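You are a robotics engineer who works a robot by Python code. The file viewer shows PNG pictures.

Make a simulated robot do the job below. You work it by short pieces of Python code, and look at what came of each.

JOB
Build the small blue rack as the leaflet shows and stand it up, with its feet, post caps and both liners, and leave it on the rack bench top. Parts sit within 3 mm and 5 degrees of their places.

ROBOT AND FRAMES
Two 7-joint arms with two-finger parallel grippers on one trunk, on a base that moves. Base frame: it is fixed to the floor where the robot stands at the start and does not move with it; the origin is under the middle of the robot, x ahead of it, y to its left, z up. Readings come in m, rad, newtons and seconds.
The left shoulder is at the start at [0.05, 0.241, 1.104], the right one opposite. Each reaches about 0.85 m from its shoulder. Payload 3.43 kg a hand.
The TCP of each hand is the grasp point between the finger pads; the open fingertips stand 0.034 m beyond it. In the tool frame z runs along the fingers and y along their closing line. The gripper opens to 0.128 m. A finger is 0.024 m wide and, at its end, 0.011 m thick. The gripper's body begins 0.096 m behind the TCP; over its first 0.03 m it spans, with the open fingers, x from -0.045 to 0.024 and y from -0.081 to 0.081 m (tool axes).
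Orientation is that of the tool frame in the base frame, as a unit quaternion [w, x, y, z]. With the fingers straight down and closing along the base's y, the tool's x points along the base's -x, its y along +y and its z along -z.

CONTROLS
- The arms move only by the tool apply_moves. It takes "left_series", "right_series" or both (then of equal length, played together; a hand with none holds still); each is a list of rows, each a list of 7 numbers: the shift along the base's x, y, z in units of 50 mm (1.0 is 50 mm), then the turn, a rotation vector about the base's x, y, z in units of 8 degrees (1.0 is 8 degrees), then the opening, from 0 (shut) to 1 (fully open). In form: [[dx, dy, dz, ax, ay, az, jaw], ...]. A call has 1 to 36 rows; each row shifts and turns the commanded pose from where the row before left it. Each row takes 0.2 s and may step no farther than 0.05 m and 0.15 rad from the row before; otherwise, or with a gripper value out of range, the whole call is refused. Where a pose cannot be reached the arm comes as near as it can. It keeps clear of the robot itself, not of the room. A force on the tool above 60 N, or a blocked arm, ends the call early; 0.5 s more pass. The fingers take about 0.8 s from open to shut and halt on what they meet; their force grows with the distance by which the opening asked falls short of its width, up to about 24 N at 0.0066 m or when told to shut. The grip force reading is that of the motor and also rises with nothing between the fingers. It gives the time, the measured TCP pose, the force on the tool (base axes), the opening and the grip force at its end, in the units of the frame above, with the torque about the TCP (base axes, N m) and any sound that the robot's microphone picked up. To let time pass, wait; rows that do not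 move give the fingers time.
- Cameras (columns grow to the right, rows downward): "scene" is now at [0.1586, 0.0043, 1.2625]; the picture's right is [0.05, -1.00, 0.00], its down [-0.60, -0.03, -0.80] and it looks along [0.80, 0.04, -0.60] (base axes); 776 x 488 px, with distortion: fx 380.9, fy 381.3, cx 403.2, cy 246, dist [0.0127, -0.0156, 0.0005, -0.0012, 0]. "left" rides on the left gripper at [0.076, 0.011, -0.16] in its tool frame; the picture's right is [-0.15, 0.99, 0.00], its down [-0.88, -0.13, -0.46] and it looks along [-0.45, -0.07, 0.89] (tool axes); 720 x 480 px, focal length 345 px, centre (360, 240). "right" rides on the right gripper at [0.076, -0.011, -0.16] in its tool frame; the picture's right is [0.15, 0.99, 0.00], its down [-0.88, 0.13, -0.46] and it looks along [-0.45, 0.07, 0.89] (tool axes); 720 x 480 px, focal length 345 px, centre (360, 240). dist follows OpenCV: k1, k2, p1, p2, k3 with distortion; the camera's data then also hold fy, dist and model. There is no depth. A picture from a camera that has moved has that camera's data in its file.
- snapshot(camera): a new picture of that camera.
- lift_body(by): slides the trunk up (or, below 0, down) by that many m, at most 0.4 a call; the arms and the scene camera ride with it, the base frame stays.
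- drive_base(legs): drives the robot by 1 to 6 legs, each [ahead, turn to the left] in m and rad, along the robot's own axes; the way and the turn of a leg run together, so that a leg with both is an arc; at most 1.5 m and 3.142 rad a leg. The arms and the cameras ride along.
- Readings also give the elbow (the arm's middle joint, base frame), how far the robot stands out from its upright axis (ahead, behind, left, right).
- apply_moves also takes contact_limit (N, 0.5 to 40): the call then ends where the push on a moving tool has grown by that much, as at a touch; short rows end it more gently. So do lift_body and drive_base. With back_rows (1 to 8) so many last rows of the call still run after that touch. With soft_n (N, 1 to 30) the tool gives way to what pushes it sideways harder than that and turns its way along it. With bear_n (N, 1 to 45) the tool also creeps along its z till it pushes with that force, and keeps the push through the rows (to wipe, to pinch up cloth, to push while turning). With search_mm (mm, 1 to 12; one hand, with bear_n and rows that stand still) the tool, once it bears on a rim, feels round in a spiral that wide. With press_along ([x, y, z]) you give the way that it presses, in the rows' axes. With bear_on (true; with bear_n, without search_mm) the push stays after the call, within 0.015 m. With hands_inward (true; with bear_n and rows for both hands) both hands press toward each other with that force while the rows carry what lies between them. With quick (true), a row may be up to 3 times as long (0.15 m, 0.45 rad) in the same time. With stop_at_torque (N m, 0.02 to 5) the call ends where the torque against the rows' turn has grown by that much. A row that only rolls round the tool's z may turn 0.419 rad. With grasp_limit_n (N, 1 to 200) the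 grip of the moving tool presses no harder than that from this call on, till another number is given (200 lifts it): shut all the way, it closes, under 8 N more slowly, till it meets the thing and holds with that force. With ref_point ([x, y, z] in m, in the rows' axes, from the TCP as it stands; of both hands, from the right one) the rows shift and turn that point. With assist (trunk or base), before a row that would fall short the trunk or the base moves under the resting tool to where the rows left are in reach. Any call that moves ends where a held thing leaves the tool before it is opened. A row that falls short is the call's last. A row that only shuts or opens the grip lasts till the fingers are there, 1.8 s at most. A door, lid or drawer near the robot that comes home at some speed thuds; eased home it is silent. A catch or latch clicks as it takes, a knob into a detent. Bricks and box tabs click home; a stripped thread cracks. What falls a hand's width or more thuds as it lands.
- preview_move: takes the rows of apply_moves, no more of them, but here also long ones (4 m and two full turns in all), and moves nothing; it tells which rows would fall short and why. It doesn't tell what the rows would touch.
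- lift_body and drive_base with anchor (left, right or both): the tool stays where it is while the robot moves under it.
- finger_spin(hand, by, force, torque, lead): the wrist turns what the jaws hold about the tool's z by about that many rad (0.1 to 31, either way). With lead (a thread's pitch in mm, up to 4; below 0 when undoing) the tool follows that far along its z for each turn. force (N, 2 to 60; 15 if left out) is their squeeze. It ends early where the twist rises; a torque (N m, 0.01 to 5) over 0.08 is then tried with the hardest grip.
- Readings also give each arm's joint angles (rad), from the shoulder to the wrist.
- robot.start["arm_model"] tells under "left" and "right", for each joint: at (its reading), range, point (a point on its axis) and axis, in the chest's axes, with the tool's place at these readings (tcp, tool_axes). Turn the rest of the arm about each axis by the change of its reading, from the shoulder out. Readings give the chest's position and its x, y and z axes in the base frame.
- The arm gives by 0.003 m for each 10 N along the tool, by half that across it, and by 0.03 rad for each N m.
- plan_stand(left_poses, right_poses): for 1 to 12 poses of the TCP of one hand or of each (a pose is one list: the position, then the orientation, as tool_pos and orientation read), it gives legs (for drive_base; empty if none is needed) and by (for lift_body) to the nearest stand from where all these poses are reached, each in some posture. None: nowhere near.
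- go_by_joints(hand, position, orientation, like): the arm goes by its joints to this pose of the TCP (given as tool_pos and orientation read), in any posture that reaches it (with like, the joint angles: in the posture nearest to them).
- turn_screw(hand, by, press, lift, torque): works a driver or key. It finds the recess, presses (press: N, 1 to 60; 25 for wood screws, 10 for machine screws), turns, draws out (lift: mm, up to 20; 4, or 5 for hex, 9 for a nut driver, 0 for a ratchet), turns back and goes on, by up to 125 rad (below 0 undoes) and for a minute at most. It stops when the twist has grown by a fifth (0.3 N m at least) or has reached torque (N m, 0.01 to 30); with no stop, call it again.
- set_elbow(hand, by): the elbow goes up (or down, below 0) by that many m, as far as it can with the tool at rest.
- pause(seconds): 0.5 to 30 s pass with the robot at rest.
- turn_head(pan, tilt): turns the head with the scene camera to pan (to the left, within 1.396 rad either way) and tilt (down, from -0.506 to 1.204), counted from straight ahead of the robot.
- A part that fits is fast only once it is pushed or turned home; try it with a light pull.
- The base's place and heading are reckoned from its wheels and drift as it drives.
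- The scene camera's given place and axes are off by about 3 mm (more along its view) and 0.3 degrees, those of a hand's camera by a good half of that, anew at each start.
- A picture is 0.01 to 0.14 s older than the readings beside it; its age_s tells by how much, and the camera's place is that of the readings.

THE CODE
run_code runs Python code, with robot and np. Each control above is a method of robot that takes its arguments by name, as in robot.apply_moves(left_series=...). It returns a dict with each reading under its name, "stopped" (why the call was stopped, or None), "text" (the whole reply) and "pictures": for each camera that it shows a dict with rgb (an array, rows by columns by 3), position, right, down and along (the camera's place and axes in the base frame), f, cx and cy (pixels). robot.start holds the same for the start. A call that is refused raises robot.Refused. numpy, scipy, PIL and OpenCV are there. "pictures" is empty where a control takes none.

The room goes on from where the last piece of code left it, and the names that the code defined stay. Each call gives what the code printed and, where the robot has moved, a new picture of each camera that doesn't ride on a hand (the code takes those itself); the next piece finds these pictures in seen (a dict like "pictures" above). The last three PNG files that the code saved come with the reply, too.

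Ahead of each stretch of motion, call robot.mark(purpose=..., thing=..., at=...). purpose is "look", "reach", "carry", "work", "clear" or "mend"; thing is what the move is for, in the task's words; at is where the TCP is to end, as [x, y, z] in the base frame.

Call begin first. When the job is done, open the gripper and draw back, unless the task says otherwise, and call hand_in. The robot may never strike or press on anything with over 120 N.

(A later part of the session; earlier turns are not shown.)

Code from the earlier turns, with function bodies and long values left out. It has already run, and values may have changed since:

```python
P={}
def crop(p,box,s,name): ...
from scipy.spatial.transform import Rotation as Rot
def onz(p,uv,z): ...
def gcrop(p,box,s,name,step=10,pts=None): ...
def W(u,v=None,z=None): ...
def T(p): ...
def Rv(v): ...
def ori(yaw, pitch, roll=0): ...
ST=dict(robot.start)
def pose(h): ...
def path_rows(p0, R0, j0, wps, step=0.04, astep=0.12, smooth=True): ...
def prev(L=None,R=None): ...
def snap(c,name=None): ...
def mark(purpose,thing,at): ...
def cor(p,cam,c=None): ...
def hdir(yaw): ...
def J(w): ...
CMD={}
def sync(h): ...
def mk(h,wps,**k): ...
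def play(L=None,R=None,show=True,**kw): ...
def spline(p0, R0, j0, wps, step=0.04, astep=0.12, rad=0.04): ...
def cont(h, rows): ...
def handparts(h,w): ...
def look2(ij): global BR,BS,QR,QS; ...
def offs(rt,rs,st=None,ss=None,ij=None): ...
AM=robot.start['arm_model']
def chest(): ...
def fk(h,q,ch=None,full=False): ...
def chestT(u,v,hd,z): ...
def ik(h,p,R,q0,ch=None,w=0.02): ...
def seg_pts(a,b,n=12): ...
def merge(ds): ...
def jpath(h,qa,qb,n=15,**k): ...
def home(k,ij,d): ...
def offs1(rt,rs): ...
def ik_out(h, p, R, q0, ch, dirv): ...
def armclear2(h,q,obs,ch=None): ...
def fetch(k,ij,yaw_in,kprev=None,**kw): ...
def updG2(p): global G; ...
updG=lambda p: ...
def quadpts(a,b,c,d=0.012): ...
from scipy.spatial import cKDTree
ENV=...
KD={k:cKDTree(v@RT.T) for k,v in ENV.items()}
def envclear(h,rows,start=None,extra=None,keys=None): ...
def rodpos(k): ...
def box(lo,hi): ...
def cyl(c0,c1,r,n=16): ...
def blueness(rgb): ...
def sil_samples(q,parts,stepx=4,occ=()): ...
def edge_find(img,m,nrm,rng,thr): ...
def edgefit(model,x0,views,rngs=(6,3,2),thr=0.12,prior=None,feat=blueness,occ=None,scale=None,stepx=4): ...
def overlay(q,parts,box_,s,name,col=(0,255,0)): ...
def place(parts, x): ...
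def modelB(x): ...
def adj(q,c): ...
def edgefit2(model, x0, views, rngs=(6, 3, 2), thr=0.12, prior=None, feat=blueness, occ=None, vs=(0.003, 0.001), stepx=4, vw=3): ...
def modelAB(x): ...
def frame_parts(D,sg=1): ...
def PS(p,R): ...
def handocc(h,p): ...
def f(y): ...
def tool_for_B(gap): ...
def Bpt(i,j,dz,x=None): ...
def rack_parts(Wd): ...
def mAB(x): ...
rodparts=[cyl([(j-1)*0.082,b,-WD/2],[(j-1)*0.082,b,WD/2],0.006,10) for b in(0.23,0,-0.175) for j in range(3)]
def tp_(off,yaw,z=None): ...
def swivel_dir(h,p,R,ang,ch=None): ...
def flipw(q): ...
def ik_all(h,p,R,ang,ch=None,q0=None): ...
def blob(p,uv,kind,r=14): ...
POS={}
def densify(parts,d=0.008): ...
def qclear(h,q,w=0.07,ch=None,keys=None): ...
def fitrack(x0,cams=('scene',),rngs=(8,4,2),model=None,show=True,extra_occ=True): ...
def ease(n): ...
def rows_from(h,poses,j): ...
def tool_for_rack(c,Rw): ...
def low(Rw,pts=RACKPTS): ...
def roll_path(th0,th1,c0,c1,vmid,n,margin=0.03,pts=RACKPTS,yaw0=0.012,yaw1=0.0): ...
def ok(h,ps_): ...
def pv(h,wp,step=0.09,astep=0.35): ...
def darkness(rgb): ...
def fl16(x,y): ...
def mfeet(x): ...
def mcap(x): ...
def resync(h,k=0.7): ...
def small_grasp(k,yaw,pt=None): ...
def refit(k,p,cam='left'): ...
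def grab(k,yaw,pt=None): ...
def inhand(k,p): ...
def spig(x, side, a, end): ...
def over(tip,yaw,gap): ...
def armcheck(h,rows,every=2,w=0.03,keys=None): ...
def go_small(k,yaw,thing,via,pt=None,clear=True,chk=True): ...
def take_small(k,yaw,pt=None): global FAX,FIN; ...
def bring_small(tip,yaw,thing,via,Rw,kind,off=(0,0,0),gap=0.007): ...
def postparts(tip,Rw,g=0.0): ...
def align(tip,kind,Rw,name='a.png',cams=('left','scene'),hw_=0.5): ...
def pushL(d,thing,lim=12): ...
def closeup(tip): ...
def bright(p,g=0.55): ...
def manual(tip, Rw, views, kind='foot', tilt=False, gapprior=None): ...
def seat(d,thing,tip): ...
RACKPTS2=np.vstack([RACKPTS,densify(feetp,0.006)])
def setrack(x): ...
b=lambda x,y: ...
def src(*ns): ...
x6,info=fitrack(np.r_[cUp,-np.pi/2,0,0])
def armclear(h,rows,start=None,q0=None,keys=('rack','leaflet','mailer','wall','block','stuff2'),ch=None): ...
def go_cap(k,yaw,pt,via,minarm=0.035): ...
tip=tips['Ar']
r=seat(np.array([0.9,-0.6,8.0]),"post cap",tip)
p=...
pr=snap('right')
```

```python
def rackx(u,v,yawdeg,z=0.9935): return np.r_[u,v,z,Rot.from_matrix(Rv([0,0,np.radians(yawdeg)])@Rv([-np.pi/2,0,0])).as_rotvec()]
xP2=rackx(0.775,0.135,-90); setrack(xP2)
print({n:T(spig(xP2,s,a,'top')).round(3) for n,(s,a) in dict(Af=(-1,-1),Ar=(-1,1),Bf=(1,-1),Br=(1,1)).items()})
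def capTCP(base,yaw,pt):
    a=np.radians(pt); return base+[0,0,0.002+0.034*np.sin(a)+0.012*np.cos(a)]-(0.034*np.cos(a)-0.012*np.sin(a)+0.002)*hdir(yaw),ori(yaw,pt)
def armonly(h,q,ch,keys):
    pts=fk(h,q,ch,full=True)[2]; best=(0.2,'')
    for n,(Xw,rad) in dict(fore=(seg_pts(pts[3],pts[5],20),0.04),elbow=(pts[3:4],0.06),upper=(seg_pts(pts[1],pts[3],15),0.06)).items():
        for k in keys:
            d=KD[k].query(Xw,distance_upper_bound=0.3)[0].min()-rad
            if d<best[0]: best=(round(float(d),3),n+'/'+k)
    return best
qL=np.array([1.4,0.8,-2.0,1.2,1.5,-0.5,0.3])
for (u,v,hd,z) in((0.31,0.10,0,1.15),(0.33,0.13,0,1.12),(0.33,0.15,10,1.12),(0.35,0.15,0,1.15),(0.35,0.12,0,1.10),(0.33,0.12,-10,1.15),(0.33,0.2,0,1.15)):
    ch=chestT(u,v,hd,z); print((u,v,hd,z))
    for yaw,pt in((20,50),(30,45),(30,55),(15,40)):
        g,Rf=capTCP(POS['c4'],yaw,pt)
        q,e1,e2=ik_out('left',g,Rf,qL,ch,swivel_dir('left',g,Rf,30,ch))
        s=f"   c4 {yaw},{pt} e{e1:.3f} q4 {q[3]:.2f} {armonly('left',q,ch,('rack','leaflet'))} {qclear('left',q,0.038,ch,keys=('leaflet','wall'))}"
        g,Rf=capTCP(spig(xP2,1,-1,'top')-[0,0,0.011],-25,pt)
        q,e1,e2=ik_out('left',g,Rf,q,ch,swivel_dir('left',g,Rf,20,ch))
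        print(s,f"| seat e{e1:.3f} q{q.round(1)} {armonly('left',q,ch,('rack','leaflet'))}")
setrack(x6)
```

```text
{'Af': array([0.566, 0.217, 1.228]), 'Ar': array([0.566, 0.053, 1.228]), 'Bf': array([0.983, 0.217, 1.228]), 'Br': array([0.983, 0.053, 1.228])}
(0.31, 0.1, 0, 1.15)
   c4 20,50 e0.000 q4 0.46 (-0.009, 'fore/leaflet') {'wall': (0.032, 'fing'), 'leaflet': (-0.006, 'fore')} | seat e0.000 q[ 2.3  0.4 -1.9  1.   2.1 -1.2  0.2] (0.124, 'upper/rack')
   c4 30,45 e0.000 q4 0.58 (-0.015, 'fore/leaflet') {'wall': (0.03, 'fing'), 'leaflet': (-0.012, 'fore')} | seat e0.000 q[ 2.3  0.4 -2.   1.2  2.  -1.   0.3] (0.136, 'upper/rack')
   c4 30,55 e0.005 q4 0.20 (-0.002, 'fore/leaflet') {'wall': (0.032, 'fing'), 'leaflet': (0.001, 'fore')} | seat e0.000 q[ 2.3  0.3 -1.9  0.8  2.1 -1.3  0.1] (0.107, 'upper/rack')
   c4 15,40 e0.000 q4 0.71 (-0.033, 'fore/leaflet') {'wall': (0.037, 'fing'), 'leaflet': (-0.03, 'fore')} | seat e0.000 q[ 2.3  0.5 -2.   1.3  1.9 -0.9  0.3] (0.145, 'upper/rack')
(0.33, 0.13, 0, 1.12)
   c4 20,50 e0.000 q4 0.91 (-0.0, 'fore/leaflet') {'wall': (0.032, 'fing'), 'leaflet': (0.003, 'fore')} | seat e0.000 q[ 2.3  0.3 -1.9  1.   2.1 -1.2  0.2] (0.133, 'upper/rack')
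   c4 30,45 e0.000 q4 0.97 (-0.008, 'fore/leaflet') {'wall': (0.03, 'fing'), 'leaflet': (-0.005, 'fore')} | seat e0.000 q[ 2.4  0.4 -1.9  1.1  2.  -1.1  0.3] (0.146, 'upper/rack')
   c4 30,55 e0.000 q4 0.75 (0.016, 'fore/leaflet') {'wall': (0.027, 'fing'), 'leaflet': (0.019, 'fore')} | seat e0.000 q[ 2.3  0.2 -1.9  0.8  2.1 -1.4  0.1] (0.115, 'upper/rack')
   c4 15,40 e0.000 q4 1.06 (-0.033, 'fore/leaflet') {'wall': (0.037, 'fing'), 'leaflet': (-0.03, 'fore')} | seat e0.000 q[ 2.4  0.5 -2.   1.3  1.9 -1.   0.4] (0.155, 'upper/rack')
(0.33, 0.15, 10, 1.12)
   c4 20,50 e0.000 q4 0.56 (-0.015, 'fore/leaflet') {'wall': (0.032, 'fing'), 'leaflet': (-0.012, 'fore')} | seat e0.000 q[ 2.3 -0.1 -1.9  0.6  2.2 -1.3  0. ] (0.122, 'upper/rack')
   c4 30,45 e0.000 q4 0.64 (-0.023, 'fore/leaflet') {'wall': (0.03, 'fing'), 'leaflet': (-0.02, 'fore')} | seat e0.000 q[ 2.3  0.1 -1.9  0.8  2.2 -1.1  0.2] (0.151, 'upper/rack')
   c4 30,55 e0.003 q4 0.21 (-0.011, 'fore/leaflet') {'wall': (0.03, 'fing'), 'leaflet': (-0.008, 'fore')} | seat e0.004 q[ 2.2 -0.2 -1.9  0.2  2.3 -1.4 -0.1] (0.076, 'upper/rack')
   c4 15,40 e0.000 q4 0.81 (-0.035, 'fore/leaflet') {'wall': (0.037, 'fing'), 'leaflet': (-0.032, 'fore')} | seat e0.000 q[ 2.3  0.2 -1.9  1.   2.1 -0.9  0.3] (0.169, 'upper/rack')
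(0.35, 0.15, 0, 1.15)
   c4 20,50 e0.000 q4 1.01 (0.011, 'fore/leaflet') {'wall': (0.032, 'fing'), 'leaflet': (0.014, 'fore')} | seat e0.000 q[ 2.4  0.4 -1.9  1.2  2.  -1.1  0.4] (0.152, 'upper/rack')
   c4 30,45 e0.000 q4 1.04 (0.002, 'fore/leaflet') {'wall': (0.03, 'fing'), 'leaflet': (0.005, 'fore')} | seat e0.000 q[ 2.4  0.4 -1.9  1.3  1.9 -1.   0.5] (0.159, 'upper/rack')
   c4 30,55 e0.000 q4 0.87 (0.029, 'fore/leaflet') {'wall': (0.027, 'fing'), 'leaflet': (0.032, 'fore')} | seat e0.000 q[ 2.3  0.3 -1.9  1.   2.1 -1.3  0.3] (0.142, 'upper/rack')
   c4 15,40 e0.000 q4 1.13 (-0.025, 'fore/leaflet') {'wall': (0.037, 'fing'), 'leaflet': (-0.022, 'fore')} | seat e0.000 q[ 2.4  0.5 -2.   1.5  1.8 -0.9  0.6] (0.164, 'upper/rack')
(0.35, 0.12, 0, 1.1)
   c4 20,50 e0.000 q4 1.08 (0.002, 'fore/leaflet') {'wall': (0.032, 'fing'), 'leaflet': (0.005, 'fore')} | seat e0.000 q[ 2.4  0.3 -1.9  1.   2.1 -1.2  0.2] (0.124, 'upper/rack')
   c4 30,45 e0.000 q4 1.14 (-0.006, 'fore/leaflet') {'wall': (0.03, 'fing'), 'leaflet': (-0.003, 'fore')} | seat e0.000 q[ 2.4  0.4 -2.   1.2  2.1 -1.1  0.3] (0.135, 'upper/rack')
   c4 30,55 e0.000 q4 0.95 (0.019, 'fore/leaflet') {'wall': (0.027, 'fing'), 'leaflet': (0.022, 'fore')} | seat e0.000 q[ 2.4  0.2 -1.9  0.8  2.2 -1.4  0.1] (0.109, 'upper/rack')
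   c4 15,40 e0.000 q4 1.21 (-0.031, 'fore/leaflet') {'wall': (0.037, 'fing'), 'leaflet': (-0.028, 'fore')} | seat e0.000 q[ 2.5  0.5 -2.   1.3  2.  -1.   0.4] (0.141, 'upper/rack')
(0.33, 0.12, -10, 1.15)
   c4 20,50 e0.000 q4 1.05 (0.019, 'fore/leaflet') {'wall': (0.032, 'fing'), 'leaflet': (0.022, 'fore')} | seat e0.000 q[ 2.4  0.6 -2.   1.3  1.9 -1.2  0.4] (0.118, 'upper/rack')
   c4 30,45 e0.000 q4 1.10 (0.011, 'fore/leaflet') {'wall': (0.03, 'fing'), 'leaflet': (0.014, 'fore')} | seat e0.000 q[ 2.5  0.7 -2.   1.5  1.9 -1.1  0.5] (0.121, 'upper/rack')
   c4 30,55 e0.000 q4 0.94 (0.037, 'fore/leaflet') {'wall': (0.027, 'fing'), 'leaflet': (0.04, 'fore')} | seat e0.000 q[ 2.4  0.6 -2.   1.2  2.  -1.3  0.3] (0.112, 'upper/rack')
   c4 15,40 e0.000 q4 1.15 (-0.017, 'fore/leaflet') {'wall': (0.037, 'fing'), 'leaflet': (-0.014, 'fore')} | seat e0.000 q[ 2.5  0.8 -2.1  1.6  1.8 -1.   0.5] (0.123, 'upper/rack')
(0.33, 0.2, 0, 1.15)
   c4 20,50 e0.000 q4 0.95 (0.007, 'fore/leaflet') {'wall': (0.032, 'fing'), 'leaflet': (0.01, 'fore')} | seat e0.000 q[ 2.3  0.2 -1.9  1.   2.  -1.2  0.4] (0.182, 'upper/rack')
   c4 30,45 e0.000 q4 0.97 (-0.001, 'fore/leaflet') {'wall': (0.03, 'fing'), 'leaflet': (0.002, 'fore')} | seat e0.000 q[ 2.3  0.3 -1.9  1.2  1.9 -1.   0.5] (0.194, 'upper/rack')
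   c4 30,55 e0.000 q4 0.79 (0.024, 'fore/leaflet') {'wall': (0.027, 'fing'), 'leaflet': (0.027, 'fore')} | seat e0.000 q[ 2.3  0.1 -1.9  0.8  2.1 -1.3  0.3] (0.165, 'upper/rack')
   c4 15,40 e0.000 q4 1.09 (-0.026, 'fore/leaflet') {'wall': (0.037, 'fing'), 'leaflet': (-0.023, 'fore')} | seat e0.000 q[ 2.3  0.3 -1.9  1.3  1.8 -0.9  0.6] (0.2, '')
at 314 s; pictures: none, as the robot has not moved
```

```python
xP2=rackx(0.785,0.14,-90); setrack(xP2)
qR=np.array(ST['right_joint angles']); qR0=qR.copy(); qR0[6]+=np.pi/2
def chain(h,poses,q,ch):
    out=[]
    for (p0_,R0_),(p1_,R1_) in zip(poses[:-1],poses[1:]):
        rv=Rot.from_matrix(R1_@R0_.T).as_rotvec(); em=0
        for t in np.linspace(0,1,6)[1:]:
            q,e1,e2=ik(h,p0_+t*(p1_-p0_),Rv(t*rv)@R0_,q,ch); em=max(em,e1,e2/5)
        out.append((q.copy(),em))
    return out
pk=(W(0.822,-0.03,0.748),ori(0,40)); 
for (u,v,hd,z) in((0.241,0.0705,-29.45,1.22),(0.241,0.0705,-29.45,1.10),(0.33,0.17,-20,1.22),(0.33,0.13,-20,1.22),(0.34,0.13,-12,1.22),(0.31,0.16,-29.45,1.22),(0.32,0.12,-29.45,1.22)):
    ch=chestT(u,v,hd,z); print((u,v,hd,z))
    for yaw,pt in((20,55),(30,55),(30,60)):
        g,Rf=capTCP(POS['c4'],yaw,pt)
        q,e1,e2=ik_out('left',g,Rf,qL,ch,swivel_dir('left',g,Rf,30,ch))
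        s=f"   c4 {yaw},{pt} e{e1:.3f} q{q.round(1)} {armonly('left',q,ch,('rack','leaflet'))}"
        g,Rf=capTCP(spig(xP2,1,-1,'top')-[0,0,0.011],-25,pt)
        q,e1,e2=ik_out('left',g,Rf,q,ch,swivel_dir('left',g,Rf,20,ch))
        print(s,f"| seat e{e1:.3f} q{q.round(1)} {armonly('left',q,ch,('rack','leaflet'))}")
    q,e1,e2=ik_out('right',*pk,[1.0,0.4,-1.6,1.3,1.5,0.5,-1.5],ch,swivel_dir('right',*pk,0,ch)); print('   pick',q.round(1),round(e1,3),T(fk('right',q,ch,full=True)[2][3]).round(2))
    for zt in(0.7695,0.9995):
        ps=[pk,(W(0.80,-0.08,0.85),ori(10,40)),(W(0.612,-0.13,zt+0.07),ori(90,40)),(W(0.612,0.057,zt+0.042),ori(90,40))]
        for qq,em in chain('right',ps,q,ch)[1:]: print('     ',zt,qq.round(1),round(em,3),T(fk('right',qq,ch,full=True)[2][3]).round(2))
setrack(x6)
```

```text
(0.241, 0.0705, -29.45, 1.22)
   c4 20,55 e0.024 q[ 0.8  0.9 -2.1  0.2  2.8 -0.3 -0.3] (0.009, 'fore/leaflet') | seat e0.000 q[ 2.5  1.1 -2.2  1.3  1.8 -1.3  0.2] (0.073, 'upper/rack')
   c4 30,55 e0.023 q[ 0.9  0.9 -2.1  0.2  2.5 -0.3  0.2] (0.013, 'fore/leaflet') | seat e0.000 q[ 2.5  1.1 -2.2  1.3  1.8 -1.3  0.2] (0.073, 'upper/rack')
   c4 30,60 e0.031 q[ 0.9  0.9 -2.1  0.2  2.5 -0.4  0.2] (0.023, 'fore/leaflet') | seat e0.000 q[ 2.5  1.  -2.2  1.2  1.8 -1.4  0.1] (0.066, 'upper/rack')
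   pick [ 0.6 -0.4 -1.   0.7  2.9  0.6 -2.4] 0.0 [ 0.38 -0.14  0.99]
      0.7695 [ 1.4  0.3 -2.1  1.2  2.7 -0.9 -1.9] 0.078 [ 0.38 -0.39  1.16]
      0.7695 [ 1.3 -0.  -2.2  1.3  2.7 -0.6 -1.7] 0.0 [ 0.44 -0.29  1.14]
      0.9995 [ 1.9  0.5 -2.1  1.5  2.9 -1.1 -1.6] 0.127 [ 0.34 -0.41  1.31]
      0.9995 [ 1.9  0.1 -2.   1.6  2.9 -0.7 -1.4] 0.0 [ 0.42 -0.32  1.31]
(0.241, 0.0705, -29.45, 1.1)
   c4 20,55 e0.000 q[ 1.4  1.2 -2.4  0.6  2.5 -0.5  0. ] (0.01, 'fore/leaflet') | seat e0.000 q[ 2.5  0.8 -2.   0.8  1.8 -1.6  0. ] (0.038, 'upper/rack')
   c4 30,55 e0.000 q[ 1.4  1.2 -2.4  0.6  2.1 -0.5  0.5] (0.014, 'fore/leaflet') | seat e0.000 q[ 2.5  0.8 -2.   0.8  1.8 -1.6  0. ] (0.038, 'upper/rack')
   c4 30,60 e0.001 q[ 1.2  1.  -2.2  0.2  2.3 -0.7  0.2] (0.006, 'fore/leaflet') | seat e0.000 q[ 2.4  0.7 -2.   0.6  1.8 -1.7 -0.1] (0.014, 'upper/rack')
   pick [ 0.5 -0.4 -0.7  1.2  2.9  0.9 -2.7] 0.002 [ 0.35 -0.12  0.86]
      0.7695 [ 1.7  0.4 -2.1  1.5  2.8 -0.9 -1.7] 0.13 [ 0.36 -0.4   1.13]
      0.7695 [ 1.7  0.  -2.1  1.5  2.8 -0.6 -1.5] 0.0 [ 0.44 -0.31  1.12]
      0.9995 [ 2.1  0.5 -1.9  1.4  2.9 -1.3 -1.4] 0.186 [ 0.32 -0.4   1.23]
      0.9995 [ 2.1  0.1 -1.9  1.6  2.9 -0.8 -1.2] 0.0 [ 0.39 -0.32  1.24]
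(0.33, 0.17, -20, 1.22)
   c4 20,55 e0.000 q[ 1.3  1.  -2.4  1.   0.9 -0.3  1.6] (0.059, 'fore/leaflet') | seat e0.000 q[ 2.4  0.8 -2.1  1.5  1.8 -1.2  0.6] (0.123, 'upper/rack')
   c4 30,55 e0.000 q[ 1.3  0.9 -2.4  1.   1.  -0.4  1.7] (0.066, 'fore/leaflet') | seat e0.000 q[ 2.4  0.8 -2.1  1.5  1.8 -1.2  0.6] (0.123, 'upper/rack')
   c4 30,60 e0.000 q[ 1.3  0.9 -2.4  0.9  1.4 -0.4  1.3] (0.078, 'fore/leaflet') | seat e0.000 q[ 2.4  0.7 -2.   1.4  1.9 -1.3  0.5] (0.122, 'upper/rack')
   pick [ 0.2  0.1 -0.7  1.5  2.9  0.8 -2.5] 0.003 [ 0.35 -0.12  0.92]
      0.7695 [ 1.3  1.  -2.   1.6  2.5 -1.  -1.9] 0.0 [ 0.38 -0.37  1.17]
      0.7695 [ 1.3  0.6 -2.1  1.8  2.4 -0.4 -1.6] 0.0 [ 0.47 -0.32  1.14]
      0.9995 [ 2.2  1.1 -2.4  1.9  2.7 -1.2 -1.6] 0.0 [ 0.33 -0.37  1.3 ]
      0.9995 [ 2.1  0.7 -2.3  2.2  2.7 -0.6 -1.4] 0.0 [ 0.44 -0.33  1.33]
(0.33, 0.13, -20, 1.22)
   c4 20,55 e0.000 q[ 1.3  1.  -2.4  0.9  1.2 -0.2  1.4] (0.056, 'fore/leaflet') | seat e0.000 q[ 2.5  0.9 -2.1  1.5  1.8 -1.2  0.5] (0.093, 'upper/rack')
   c4 30,55 e0.000 q[ 1.3  1.  -2.4  0.9  1.1 -0.3  1.6] (0.062, 'fore/leaflet') | seat e0.000 q[ 2.5  0.9 -2.1  1.5  1.8 -1.2  0.5] (0.093, 'upper/rack')
   c4 30,60 e0.000 q[ 1.3  1.  -2.3  0.8  1.6 -0.4  1.1] (0.074, 'fore/leaflet') | seat e0.000 q[ 2.4  0.8 -2.1  1.4  1.9 -1.3  0.4] (0.091, 'upper/rack')
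   pick [ 0.2  0.1 -0.8  1.5  2.9  0.8 -2.5] 0.001 [ 0.36 -0.15  0.92]
      0.7695 [ 1.4  0.9 -2.1  1.7  2.5 -0.8 -1.9] 0.0 [ 0.4  -0.4   1.18]
      0.7695 [ 1.4  0.5 -2.2  1.8  2.5 -0.3 -1.6] 0.0 [ 0.51 -0.33  1.15]
      0.9995 [ 2.3  1.  -2.5  2.   2.8 -1.  -1.6] 0.085 [ 0.34 -0.4   1.32]
      0.9995 [ 2.1  0.6 -2.3  2.2  2.9 -0.4 -1.4] 0.0 [ 0.47 -0.34  1.35]
(0.34, 0.13, -12, 1.22)
   c4 20,55 e0.000 q[ 1.3  0.8 -2.3  0.8  1.3 -0.3  1.1] (0.046, 'fore/leaflet') | seat e0.000 q[ 2.4  0.7 -2.   1.4  1.9 -1.2  0.5] (0.116, 'upper/rack')
   c4 30,55 e0.000 q[ 1.3  0.8 -2.3  0.8  1.2 -0.4  1.4] (0.052, 'fore/leaflet') | seat e0.000 q[ 2.4  0.7 -2.   1.4  1.9 -1.2  0.5] (0.116, 'upper/rack')
   c4 30,60 e0.000 q[ 1.2  0.8 -2.2  0.7  1.6 -0.5  1. ] (0.062, 'fore/leaflet') | seat e0.000 q[ 2.3  0.6 -2.   1.3  1.9 -1.3  0.4] (0.113, 'upper/rack')
   pick [ 0.3  0.4 -1.   1.6  2.9  0.9 -2.1] 0.0 [ 0.42 -0.23  0.94]
      0.7695 [ 1.4  1.2 -2.1  1.8  2.5 -0.8 -1.9] 0.0 [ 0.41 -0.42  1.18]
      0.7695 [ 1.4  0.7 -2.3  2.   2.4 -0.2 -1.5] 0.0 [ 0.54 -0.34  1.16]
      0.9995 [ 2.3  1.4 -2.4  2.1  2.5 -1.1 -1.4] 0.012 [ 0.34 -0.42  1.26]
      0.9995 [ 2.1  0.8 -2.3  2.3  2.5 -0.4 -1.1] 0.0 [ 0.49 -0.36  1.33]
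(0.31, 0.16, -29.45, 1.22)
   c4 20,55 e0.000 q[ 1.4  1.2 -2.6  1.   0.8 -0.2  1.8] (0.065, 'fore/leaflet') | seat e0.000 q[ 2.6  1.  -2.2  1.6  1.7 -1.3  0.6] (0.089, 'upper/rack')
   c4 30,55 e0.000 q[ 1.4  1.1 -2.6  1.   1.  -0.3  1.8] (0.073, 'fore/leaflet') | seat e0.000 q[ 2.6  1.  -2.2  1.6  1.7 -1.3  0.6] (0.089, 'upper/rack')
   c4 30,60 e0.000 q[ 1.3  1.1 -2.5  0.9  1.5 -0.3  1.3] (0.085, 'fore/leaflet') | seat e0.000 q[ 2.5  1.  -2.2  1.5  1.8 -1.4  0.5] (0.089, 'upper/rack')
   pick [ 0.2 -0.3 -0.5  1.2  2.9  0.6 -3. ] 0.003 [ 0.34 -0.03  0.93]
      0.7695 [ 1.4  0.6 -2.1  1.4  2.6 -1.  -2. ] 0.0 [ 0.37 -0.35  1.17]
      0.7695 [ 1.4  0.3 -2.2  1.6  2.6 -0.5 -1.7] 0.0 [ 0.44 -0.29  1.15]
      0.9995 [ 2.   0.7 -2.2  1.6  2.8 -1.2 -1.7] 0.101 [ 0.33 -0.36  1.31]
      0.9995 [ 2.   0.4 -2.1  1.9  2.9 -0.7 -1.5] 0.0 [ 0.41 -0.31  1.33]
(0.32, 0.12, -29.45, 1.22)
   c4 20,55 e0.000 q[ 1.3  1.2 -2.6  1.   0.9 -0.1  1.7] (0.051, 'upper/rack') | seat e0.000 q[ 2.7  1.1 -2.3  1.7  1.8 -1.3  0.5] (0.054, 'upper/rack')
   c4 30,55 e0.000 q[ 1.3  1.2 -2.6  1.   1.1 -0.2  1.8] (0.05, 'upper/rack') | seat e0.000 q[ 2.7  1.1 -2.3  1.7  1.8 -1.3  0.5] (0.054, 'upper/rack')
   c4 30,60 e0.000 q[ 1.3  1.1 -2.5  0.9  1.8 -0.2  1. ] (0.05, 'upper/rack') | seat e0.000 q[ 2.6  1.  -2.3  1.5  1.8 -1.4  0.5] (0.053, 'upper/rack')
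   pick [ 0.2 -0.2 -0.7  1.3  2.9  0.7 -2.8] 0.001 [ 0.35 -0.09  0.93]
      0.7695 [ 1.4  0.6 -2.1  1.5  2.6 -0.9 -1.9] 0.0 [ 0.38 -0.39  1.17]
      0.7695 [ 1.4  0.3 -2.2  1.6  2.5 -0.4 -1.6] 0.0 [ 0.47 -0.32  1.14]
      0.9995 [ 2.   0.7 -2.2  1.8  2.8 -1.1 -1.6] 0.089 [ 0.34 -0.39  1.32]
      0.9995 [ 2.   0.3 -2.1  2.   2.9 -0.5 -1.4] 0.0 [ 0.44 -0.33  1.33]
at 314 s; pictures: none, as the robot has not moved
```

```python
ps=snap('scene'); q=cor(ps,'scene'); gcrop(ps,(0,320,260,488),4,'a.png')
print(T(ENV['leaflet']).min(0),T(ENV['leaflet']).max(0),T(ENV['tabs']).min(0),T(ENV['tabs']).max(0),T(ENV['block']).min(0),T(ENV['block']).max(0))
x7,info=fitrack(x6); print(Rot.from_matrix(Rv(x7[3:6])@Rv([-np.pi/2,0,0]).T).as_rotvec())
def rackpath(x0,uc,vc,n,lift=0.045):
    out=[]
    for s in ease(n):
        th=np.pi/2*s
        cv=(x0[1]+0.2085)+(vc-(x0[1]+0.2085))*np.sin(th)-0.2085*np.cos(th)
        cu=x0[0]+(uc-x0[0])*np.sin(th)
        out.append((cu,cv,-np.degrees(th)))
    return out
path=rackpath(x7,0.787,0.135,22)
for cu,cv,th in path[::2]+path[-1:]:
    Xw=place([RACKPTS2],rackx(cu,cv,th,0.9935+0.045))[0]
    print(round(cu,3),round(cv,3),round(th),{k:round(float(KD[k].query(Xw,distance_upper_bound=0.2)[0].min()),3) for k in('leaflet','tabs','block','wall')},'min u',T(Xw)[:,0].min().round(3))
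```

```text
[0.6078 0.1342 0.703 ] [0.8464 0.5724 0.956 ] [ 0.797  -0.1699  0.703 ] [ 0.9872 -0.1236  0.778 ] [ 0.9699 -0.4827  0.703 ] [ 1.0888 -0.0264  0.788 ]
rack [ 0.6585 -0.1063  0.9946 -1.5683 -0.0004  0.0052] moved [-0.2  0.3 -0.4  0.1  7.8 -0.7] [621] [0.35]
[0.0025 0.0031 0.0036]
0.664 -0.105 -2 {'leaflet': 0.129, 'tabs': 0.062, 'block': inf, 'wall': inf} min u 0.563
0.677 -0.099 -8 {'leaflet': 0.116, 'tabs': 0.042, 'block': inf, 'wall': inf} min u 0.554
0.694 -0.089 -16 {'leaflet': 0.102, 'tabs': 0.025, 'block': 0.188, 'wall': inf} min u 0.545
0.713 -0.073 -25 {'leaflet': 0.084, 'tabs': 0.025, 'block': 0.143, 'wall': inf} min u 0.538
0.732 -0.05 -35 {'leaflet': 0.075, 'tabs': 0.025, 'block': 0.1, 'wall': 0.164} min u 0.533
0.749 -0.022 -45 {'leaflet': 0.101, 'tabs': 0.025, 'block': 0.063, 'wall': 0.128} min u 0.531
0.764 0.01 -55 {'leaflet': 0.139, 'tabs': 0.025, 'block': 0.037, 'wall': 0.101} min u 0.534
0.775 0.044 -65 {'leaflet': 0.135, 'tabs': 0.025, 'block': 0.021, 'wall': 0.077} min u 0.54
0.782 0.076 -74 {'leaflet': 0.112, 'tabs': 0.025, 'block': 0.014, 'wall': 0.063} min u 0.548
0.786 0.104 -82 {'leaflet': 0.073, 'tabs': 0.037, 'block': 0.016, 'wall': 0.058} min u 0.556
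0.787 0.127 -88 {'leaflet': 0.038, 'tabs': 0.042, 'block': 0.022, 'wall': 0.058} min u 0.565
0.787 0.135 -90 {'leaflet': 0.024, 'tabs': 0.043, 'block': 0.025, 'wall': 0.06} min u 0.568
at 314 s; pictures: a.png
```

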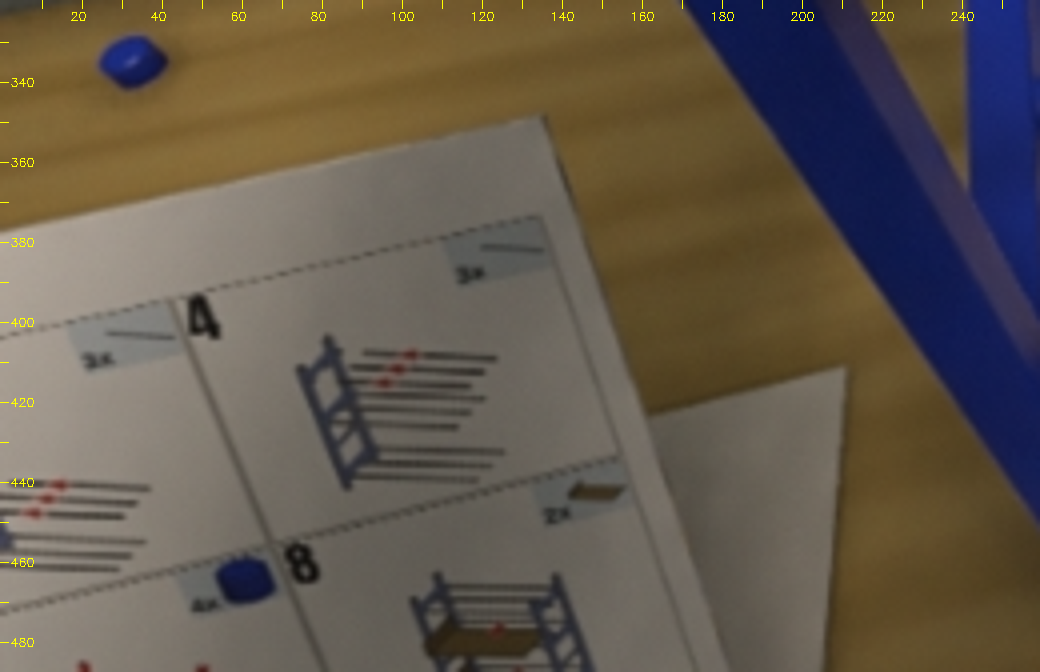

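```python
print(T(onz(q,(211,411),0.7045)),T(onz(q,(205.5,487),0.7045)),T(onz(q,(135.5,348.5),0.956)),'c4',T(onz(q,(32.5,335),0.711)),T(POS['c4']))
def rackpath(x0,uc,vc,n,lift=0.045):
    out=[]
    for s in ease(n):
        th=np.pi/2*s
        cv=(x0[1]+0.2085)+(vc-(x0[1]+0.2085))*np.sin(th)-0.2085*np.cos(th)
        cu=x0[0]+(uc-x0[0])*(0.3*np.sin(th)+0.7*s)
        out.append((cu,cv,-np.degrees(th)))
    return out
path=rackpath(x7,0.785,0.135,22)
print([min(round(float(KD[k].query(place([RACKPTS2],rackx(cu,cv,th,0.9935+0.045))[0],distance_upper_bound=0.2)[0].min()),3) for cu,cv,th in path) for k in('leaflet','tabs','block','wall')])
setrack(x7)
gT=W(x7[0],x7[1]+0.002,1.169)
for name,Rg in(('vert',ori(-90,90)),('t15',Rv(W(0,-np.radians(15),0))@ori(-90,90)),('t25',Rv(W(0,-np.radians(25),0))@ori(-90,90))):
    p0=CMD['left'][0]
    wp=[(p0+[0,0,0.03],None,None),(gT+[0,0,0.12],Rg,None),(gT,Rg,None),(gT+[0,0,0.045],Rg,None)]+[(W(cu,cv,1.214),Rv([0,0,np.radians(th)])@Rg,None) for cu,cv,th in path[3::3]]
    wp.append((wp[-1][0]-[0,0,0.045],None,None))
    rows=path_rows(*CMD['left'],0.3,wp)
    print(name,T(Rg[:,2]),pv('left',wp),armclear('left',rows[:-14]),armclear('left',rows,keys=('leaflet',)))
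```

```text
[0.7649 0.2421 0.7045] [0.643  0.2458 0.7045] [0.7325 0.2483 0.956 ] c4 [1.0404 0.5941 0.711 ] [1.0383 0.5939 0.7035]
[0.024, 0.025, 0.025, 0.062]
vert [ 0. -0. -1.] ok ({'rack': (0.051, 'upper', 0)}, np.float64(0.0), array([ 2.09,  0.42, -1.59,  1.37,  2.01, -1.85, -0.57])) ({}, np.float64(0.0), array([ 2.04,  1.  , -1.59,  1.65,  1.87, -1.91, -1.92]))
t15 [ 0.2588 -0.     -0.9659] ok ({'rack': (0.051, 'upper', 0)}, np.float64(0.0), array([ 2.19,  0.52, -1.65,  1.65,  1.89, -1.65, -0.45])) ({}, np.float64(0.0), array([ 2.02,  1.17, -1.55,  1.73,  1.94, -1.73, -1.98]))
t25 [ 0.4226 -0.     -0.9063] ok ({'rack': (0.051, 'upper', 0)}, np.float64(0.0), array([ 2.27,  0.57, -1.7 ,  1.83,  1.78, -1.52, -0.34])) ({}, np.float64(0.0), array([ 2.05,  1.28, -1.6 ,  1.77,  2.02, -1.58, -2.05]))
at 314 s; pictures: scene
```

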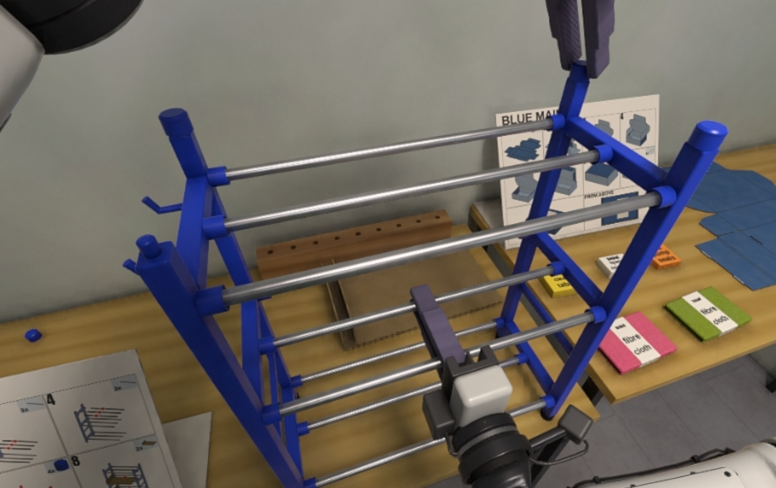

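```python
Rg=Rv(W(0,-np.radians(15),0))@ori(-90,90); p0=CMD['left'][0]
clr=mk('left',[(None,None,J(0.036)),(p0+[0,0,0.03],None,None,0.015)]); st=cont('left',clr)
L=spline(*st,[(W(0.70,-0.22,1.30),None,None),(gT-0.09*Rg[:,2],Rg,J(0.04)),(gT-0.055*Rg[:,2],Rg,None)],rad=0.03)
print(envclear('left',L,start=st),armclear('left',L,start=st))
mark("clear","post cap",p0+[0,0,0.03]); play(L=clr,show=False)
mark("reach","rack",gT); r=play(L=L)
print(qclear('left',ST['left_joint angles'],0.04))
pl=snap('left'); ql=cor(pl,'left'); overlay(ql,place(rodparts[6:9],x7),(0,0,720,480),1.6,'a.png')
```

```text
{'rack': (0.022, 'fing')} ({'rack': (0.069, 'upper', 0)}, np.float64(0.0), array([ 2.29,  0.24, -1.7 ,  1.54,  2.  , -1.7 ,  0.19]))
t 317.6 stopped: None
  left T [ 0.6454 -0.1052  1.2216] z [ 0.259   0.0036 -0.9659] y [0.9659 0.001  0.259 ] F [-0.8  0.8  1.5] M [ 0.02 -0.01  0.  ] w 0.0392 gf 0.1 
     elbow [0.634  0.1895 1.4118] q [2.279, 0.237, -1.695, 1.534, 1.997, -1.709, 0.195]
  > left joints allow a turn about the tool's z of: [3.142, -3.316]
   read-cmd mm [ 1.1 -0.8 -0.5] mrad [ 3.2 -0.2  1.9]
{'rack': (0.022, 'fing')}
at 318 s; pictures: scene, a.png
```

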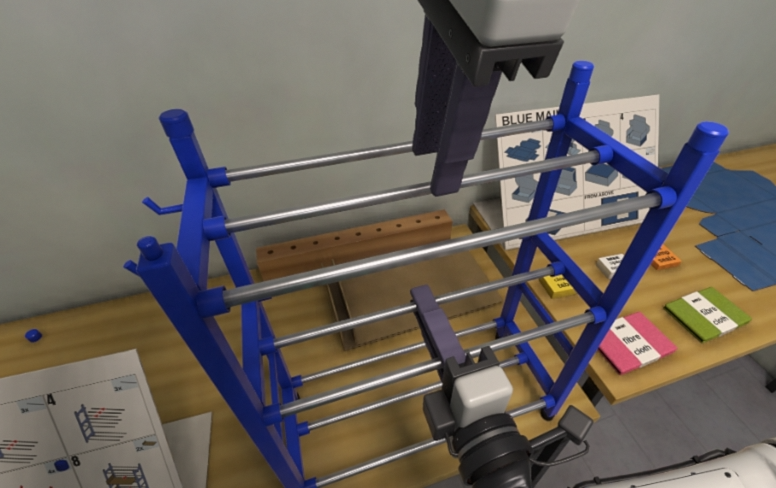

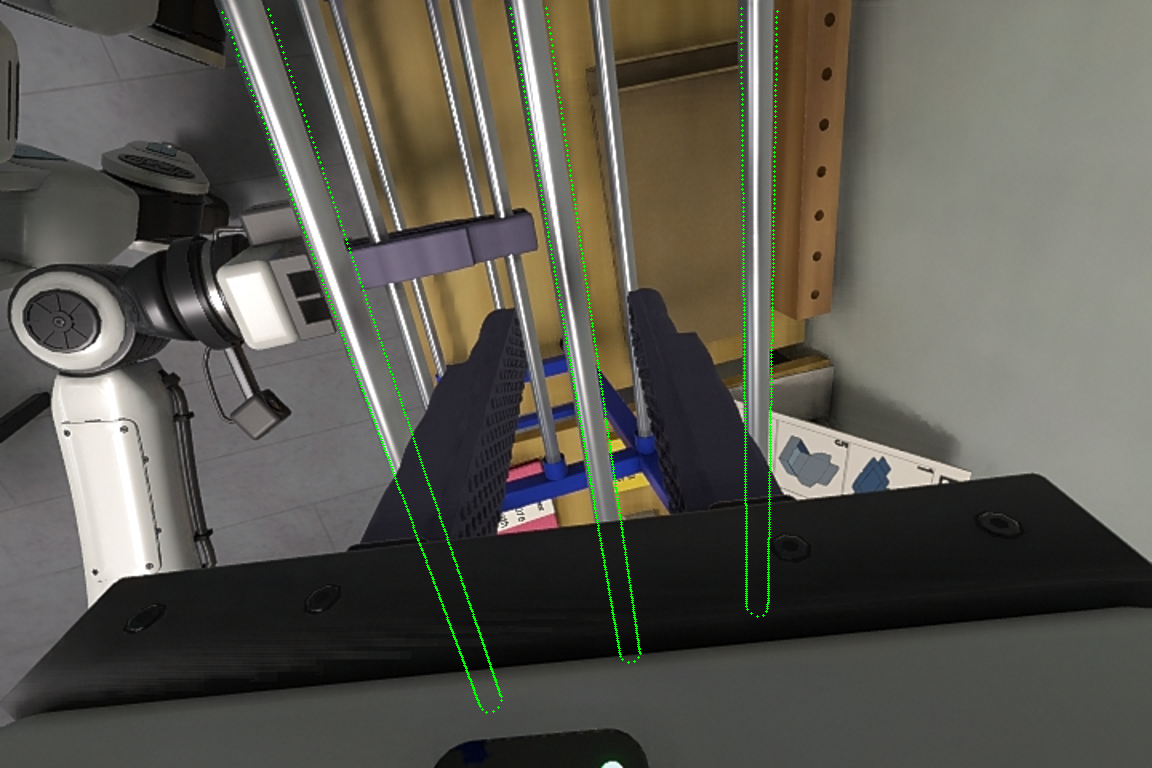

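```python
r=play(L=mk('left',[(gT-W(0.001,0,0),Rg,None,0.02)])+[[0,0,0,0,0,0,0]])
print(T(ST['right_ft_force']))
ch=chestT(0.33,0.13,-15,1.22); chl=chestT(0.33,0.13,-15,1.12)
pk=(W(0.83,-0.03,0.748),ori(0,45))
for c_ in(ch,chl):
  for q0 in([1.0,0.4,-1.6,1.3,2.2,0.5,-1.5],[1.0,0.4,-1.6,1.3,-0.9,-0.5,1.6]):
    for ang in(-30,0,25):
        q,e1,e2=ik_out('right',*pk,q0,c_,swivel_dir('right',*pk,ang,c_)); print(round(c_[0][2],2),ang,'pick',q.round(1),round(e1,3),T(fk('right',q,c_,full=True)[2][3]).round(2))
        for zt in(0.7695,0.9995):
            ps_=[pk,(W(0.81,-0.08,0.85),ori(5,45)),(W(0.72,-0.10,zt+0.09),ori(45,45)),(W(0.612,-0.13,zt+0.07),ori(90,45)),(W(0.612,0.06,zt+0.042),ori(90,45))]
            print('     ',zt,' '.join(f'{qq[2:].round(1)}{"!" if em>0.002 else ""}' for qq,em in chain('right',ps_,q,c_)))
```

```text
t 319.2 stopped: None
  left T [ 0.6594 -0.104   1.1674] z [ 0.259   0.0036 -0.9659] y [0.9659 0.001  0.259 ] F [-0.3 -0.2 -0.8] M [ 0.01 -0.    0.03] w 0.0107 gf 24.4 
     elbow [0.6509 0.1925 1.3934] q [2.208, 0.269, -1.758, 1.627, 1.927, -1.607, 0.234]
  > left joints allow a turn about the tool's z of: [3.316, -3.316]
   read-cmd mm [ 1.9  0.3 -1.6] mrad [ 3.2 -0.2  1.9]
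[ 0.1575  0.381  -4.5   ]
1.22 -30 pick [ 0.  -0.2 -0.4  1.5  2.9  0.8 -3. ] 0.001 [ 0.36 -0.06  0.92]
      0.7695 [-0.4  1.9  2.9  1.2 -3. ]! [-2.6  2.   2.8  0.2 -1.3]! [-2.4  1.8  2.6 -0.7 -1.9] [-2.4  1.9  2.6 -0.1 -1.6]
      0.9995 [-0.4  1.9  2.9  1.2 -3. ]! [-0.8  2.5  2.9  1.9 -3. ]! [-1.2  2.1  2.2 -1.3 -1.1]! [-1.4  2.3  1.8 -1.  -0.5]
1.22 0 pick [ 0.  -0.2 -0.4  1.5  2.9  0.8 -3. ] 0.001 [ 0.36 -0.06  0.92]
      0.7695 [-0.4  1.9  2.9  1.2 -3. ]! [-2.6  2.   2.8  0.2 -1.3]! [-2.4  1.8  2.6 -0.7 -1.9] [-2.4  1.9  2.6 -0.1 -1.6]
      0.9995 [-0.4  1.9  2.9  1.2 -3. ]! [-0.8  2.5  2.9  1.9 -3. ]! [-1.2  2.1  2.2 -1.3 -1.1]! [-1.4  2.3  1.8 -1.  -0.5]
1.22 25 pick [ 0.  -0.2 -0.4  1.5  2.9  0.8 -3. ] 0.001 [ 0.36 -0.06  0.92]
      0.7695 [-0.4  1.9  2.9  1.2 -3. ]! [-2.6  2.   2.8  0.2 -1.3]! [-2.4  1.8  2.6 -0.7 -1.9] [-2.4  1.9  2.6 -0.1 -1.6]
      0.9995 [-0.4  1.9  2.9  1.2 -3. ]! [-0.8  2.5  2.9  1.9 -3. ]! [-1.2  2.1  2.2 -1.3 -1.1]! [-1.4  2.3  1.8 -1.  -0.5]
1.22 -30 pick [ 0.4  0.3 -1.1  1.5 -0.1 -1.   0.9] 0.0 [ 0.43 -0.22  0.95]
      0.7695 [-1.   1.9  0.2 -1.1  0.8] [-1.2  2.   1.1 -0.6 -0.2] [-1.1  1.8  1.9 -1.1 -1.5] [-1.3  1.9  1.4 -0.9 -0.9]
      0.9995 [-1.   1.9  0.2 -1.1  0.8] [-0.7  2.2  1.5 -1.3  0. ] [-0.5  2.1  2.1 -1.6 -1. ] [-0.9  2.3  1.6 -1.4 -0.4]
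1.22 0 pick [ 0.8  0.4 -1.6  1.5  0.  -1.   1.4] 0.0 [ 0.5  -0.26  1.01]
      0.7695 [-1.5  1.9  0.3 -1.   1.2] [-2.1  2.   0.9 -0.3  0.4] [-1.8  1.8  2.2 -0.9 -1.6] [-2.   1.9  1.7 -0.5 -0.9]
      0.9995 [-1.5  1.9  0.3 -1.   1.2] [-1.3  2.2  1.6 -0.9  0. ] [-1.2  2.1  2.3 -1.3 -1.1] [-1.4  2.3  1.8 -1.  -0.5]
1.22 25 pick [ 1.1  0.3 -2.   1.5  0.1 -0.9  1.7] 0.0 [ 0.55 -0.26  1.08]
      0.7695 [-2.   1.9  0.3 -0.9  1.6] [-2.4  2.   0.2 -0.2  1.2] [-2.6  1.8 -0.4  0.6  1.1] [-2.5  1.9 -0.3  0.1  1.3]
      0.9995 [-2.   1.9  0.3 -0.9  1.6] [-2.1  2.2  1.8 -0.6 -0. ] [-1.9  2.1  2.4 -1.2 -1.2] [-2.   2.3  2.2 -0.6 -0.7]
1.12 -30 pick [ 0.1 -0.2 -0.4  1.8  2.9  1.2 -3. ] 0.002 [ 0.38 -0.06  0.82]
      0.7695 [-0.5  2.1  2.9  1.5 -3. ]! [-1.4  2.2  1.3 -0.7 -0. ]! [-1.3  2.   2.1 -1.1 -1.3] [-1.4  2.1  1.5 -0.9 -0.7]
      0.9995 [-0.5  2.1  2.9  1.5 -3. ]! [-0.7  2.5  2.9  2.  -3. ]! [-1.1  2.5  2.9  2.  -3. ]! [-1.3  2.5  2.9  2.  -3. ]!
1.12 0 pick [ 0.1 -0.2 -0.4  1.8  2.9  1.2 -3. ] 0.002 [ 0.38 -0.06  0.82]
      0.7695 [-0.5  2.1  2.9  1.5 -3. ]! [-1.4  2.2  1.3 -0.7 -0. ]! [-1.3  2.   2.1 -1.1 -1.3] [-1.4  2.1  1.5 -0.9 -0.7]
      0.9995 [-0.5  2.1  2.9  1.5 -3. ]! [-0.7  2.5  2.9  2.  -3. ]! [-1.1  2.5  2.9  2.  -3. ]! [-1.3  2.5  2.9  2.  -3. ]!
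1.12 25 pick [ 0.1 -0.2 -0.4  1.8  2.9  1.2 -3. ] 0.002 [ 0.38 -0.06  0.82]
      0.7695 [-0.5  2.1  2.9  1.5 -3. ]! [-1.4  2.2  1.3 -0.7 -0. ]! [-1.3  2.   2.1 -1.1 -1.3] [-1.4  2.1  1.5 -0.9 -0.7]
      0.9995 [-0.5  2.1  2.9  1.5 -3. ]! [-0.7  2.5  2.9  2.  -3. ]! [-1.1  2.5  2.9  2.  -3. ]! [-1.3  2.5  2.9  2.  -3. ]!
1.12 -30 pick [ 0.6  0.3 -1.1  1.8  0.1 -1.2  0.9] 0.0 [ 0.46 -0.24  0.87]
      0.7695 [-0.9  2.1  0.4 -1.4  0.8] [-0.8  2.2  1.2 -0.9 -0.1] [-0.8  2.   1.9 -1.3 -1.2] [-1.   2.1  1.4 -1.2 -0.7]
      0.9995 [-0.9  2.1  0.4 -1.4  0.8] [-0.5  2.1  1.6 -1.6  0.1] [-0.3  2.   2.1 -1.9 -0.6] [-0.6  2.2  1.7 -1.6 -0.2]
1.12 0 pick [ 1.   0.4 -1.6  1.8  0.2 -1.2  1.3] 0.0 [ 0.52 -0.29  0.96]
      0.7695 [-1.5  2.1  0.5 -1.2  1.2] [-1.6  2.2  1.3 -0.6  0. ] [-1.5  2.   2.1 -1.1 -1.4] [-1.6  2.1  1.6 -0.8 -0.7]
      0.9995 [-1.5  2.1  0.5 -1.2  1.2] [-1.1  2.1  1.8 -1.2  0.1] [-0.9  2.   2.3 -1.5 -0.9] [-1.1  2.2  2.  -1.2 -0.3]
1.12 25 pick [ 1.3  0.4 -2.   1.8  0.3 -1.1  1.7] 0.0 [ 0.57 -0.28  1.05]
      0.7695 [-2.   2.1  0.6 -1.   1.5] [-2.6  2.2  1.1 -0.2  0.5] [-2.1  2.   2.3 -0.9 -1.5] [-2.2  2.1  2.  -0.3 -0.8]
      0.9995 [-2.   2.1  0.6 -1.   1.5] [-1.7  2.1  2.  -1.  -0. ] [-1.6  2.   2.5 -1.4 -1. ] [-1.6  2.2  2.3 -0.9 -0.6]
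at 319 s; pictures: scene
```

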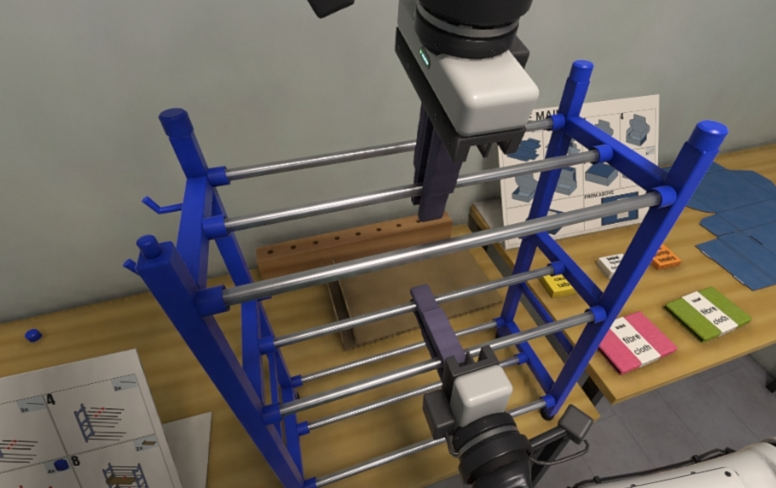

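```python
sync('right'); p0,R0=CMD['right']; print(T(p0))
R1=Rv([0,0,np.radians(12)])@R0
wpR=[(p0+W(-0.05,-0.03,0.001),None,None),(W(0.505,-0.20,0.995),R1,None),(W(0.455,-0.29,0.995),R1,None)]
clrR=mk('right',[(None,None,J(0.04))]); Rr=clrR+spline(*cont('right',clrR),wpR,rad=0.03)
prev(R=Rr); print(envclear('right',Rr)); a=armclear('right',Rr,keys=('rack','bench2','stuff2')); print(a)
qa=a[2]
for pk_,Rk in((W(0.42,-0.40,0.93),ori(-15,45)),(W(0.40,-0.38,0.92),ori(-15,50)),(W(0.44,-0.44,0.95),ori(-20,45))):
    qb,e1,e2=ik_out('right',pk_,Rk,[1.0,0.6,-1.6,2.0,0.3,-1.2,1.2],None,swivel_dir('right',pk_,Rk,-10,None)); print(qb.round(2),e1,T(fk('right',qb,full=True)[2][[3,5]]).round(2))
    best={}
    for t in np.linspace(0,1,13):
        qq=qa+t*(qb-qa); c=qclear('right',qq,0.04)
        for k,v in c.items():
            if v[0]<best.get(k,(1,))[0]: best[k]=(v[0],v[1],round(t,2))
    print('   ',best,[T(fk('right',qa+t*(qb-qa))[0]).round(2) for t in(0.25,0.5,0.75)])
    pp,RR=fk('right',qb); H=np.vstack(list(handparts('right',0.04).values()))@RR.T+pp; tr=cKDTree(H)
    print('    sweep',min(tr.query(place([RACKPTS2],rackx(cu,cv,th,1.04))[0])[0].min() for cu,cv,th in path).round(3))
```

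```text
[ 0.6415 -0.1041  0.9911]
8 rows: every row is in reach
{'rack': (0.003, 'fing')}
({}, np.float64(0.0), array([ 1.38,  1.56, -2.41,  2.29,  1.23,  0.76, -1.94]))
[ 1.82  1.78 -2.34  2.45  0.51 -0.65  0.87] 4.8692947263706394e-06 [[-0.02 -0.41  1.19]
 [ 0.26 -0.36  1.1 ]]
    {'rack': (0.073, 'fing', np.float64(0.17))} [array([ 0.45, -0.27,  0.97]), array([ 0.45, -0.28,  0.94]), array([ 0.44, -0.33,  0.92])]
    sweep 0.118
[ 1.76  1.79 -2.32  2.51  0.56 -0.74  0.85] 5.454961954731029e-06 [[-0.02 -0.41  1.19]
 [ 0.25 -0.34  1.1 ]]
    {'rack': (0.075, 'fing', np.float64(0.17))} [array([ 0.45, -0.26,  0.97]), array([ 0.44, -0.27,  0.94]), array([ 0.42, -0.31,  0.92])]
    sweep 0.126
[ 2.11  1.75 -2.49  2.37  0.67 -0.75  0.82] 4.48622535434141e-06 [[-0.01 -0.42  1.18]
 [ 0.28 -0.38  1.12]]
    {'rack': (0.058, 'fing', np.float64(0.5))} [array([ 0.46, -0.28,  0.97]), array([ 0.46, -0.31,  0.95]), array([ 0.46, -0.36,  0.94])]
    sweep 0.124
at 319 s; pictures: scene
```

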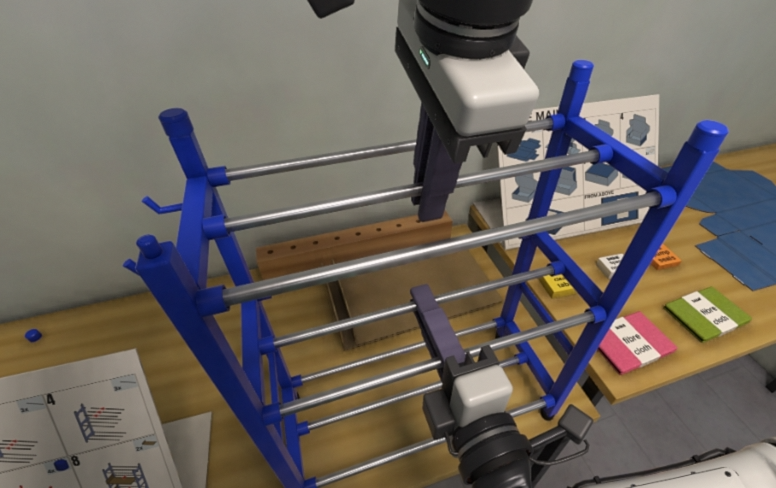

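```python
wpR=[(p0+W(-0.05,-0.03,0.001),None,None),(W(0.50,-0.20,0.993),None,None),(W(0.44,-0.33,0.97),R0,None)]
Rr=clrR+spline(*cont('right',clrR),wpR,rad=0.03)
t=prev(R=Rr); print(envclear('right',Rr[3:],start=cont('right',Rr[:3]))); print(armclear('right',Rr,keys=('rack','bench2','stuff2')))
assert t['text'].startswith('every')
mark("clear","rack",W(0.44,-0.33,0.97)); r=play(R=Rr)
print(T(ST['left_ft_force']))
x8,info=fitrack(x7); print(Rot.from_matrix(Rv(x8[3:6])@Rv([-np.pi/2,0,0]).T).as_rotvec())
pp,RR=pose('right'); tr=cKDTree(np.vstack(list(handparts('right',0.04).values()))@RR.T+pp)
print('sweep',min(tr.query(place([RACKPTS2],rackx(cu,cv,th,1.04))[0])[0].min() for cu,cv,th in path).round(3))
```

```text
9 rows: every row is in reach
{'rack': (0.013, 'fing')}
({}, np.float64(0.0), array([ 1.26,  1.51, -2.42,  2.25,  1.43,  0.97, -2.13]))
t 322.3 stopped: None
  right T [ 0.4394 -0.3309  0.9703] z [ 1.      0.0021 -0.0009] y [-0.0009  0.0011 -1.    ] F [ 0.9 -0.3 -0.3] M [0.02 0.03 0.02] w 0.0399 gf 0.1 
     elbow [ 0.0342 -0.4435  1.1925] q [1.031, 1.532, -2.18, 2.25, 1.415, 0.953, -2.115]
  > right joints allow a turn about the tool's z of: [5.061, -0.873]
   read-cmd mm [-0.6 -0.9  0.3] mrad [0. 0. 0.]
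[-0.8024  0.7254  0.5   ]
rack [ 0.6587 -0.1066  0.9943 -1.5687 -0.0013  0.005 ] moved [ 0.2 -0.3 -0.3 -0.3 -0.7  0.4] [617] [0.34]
[0.0021 0.0024 0.004 ]
sweep 0.076
at 322 s; pictures: scene
```

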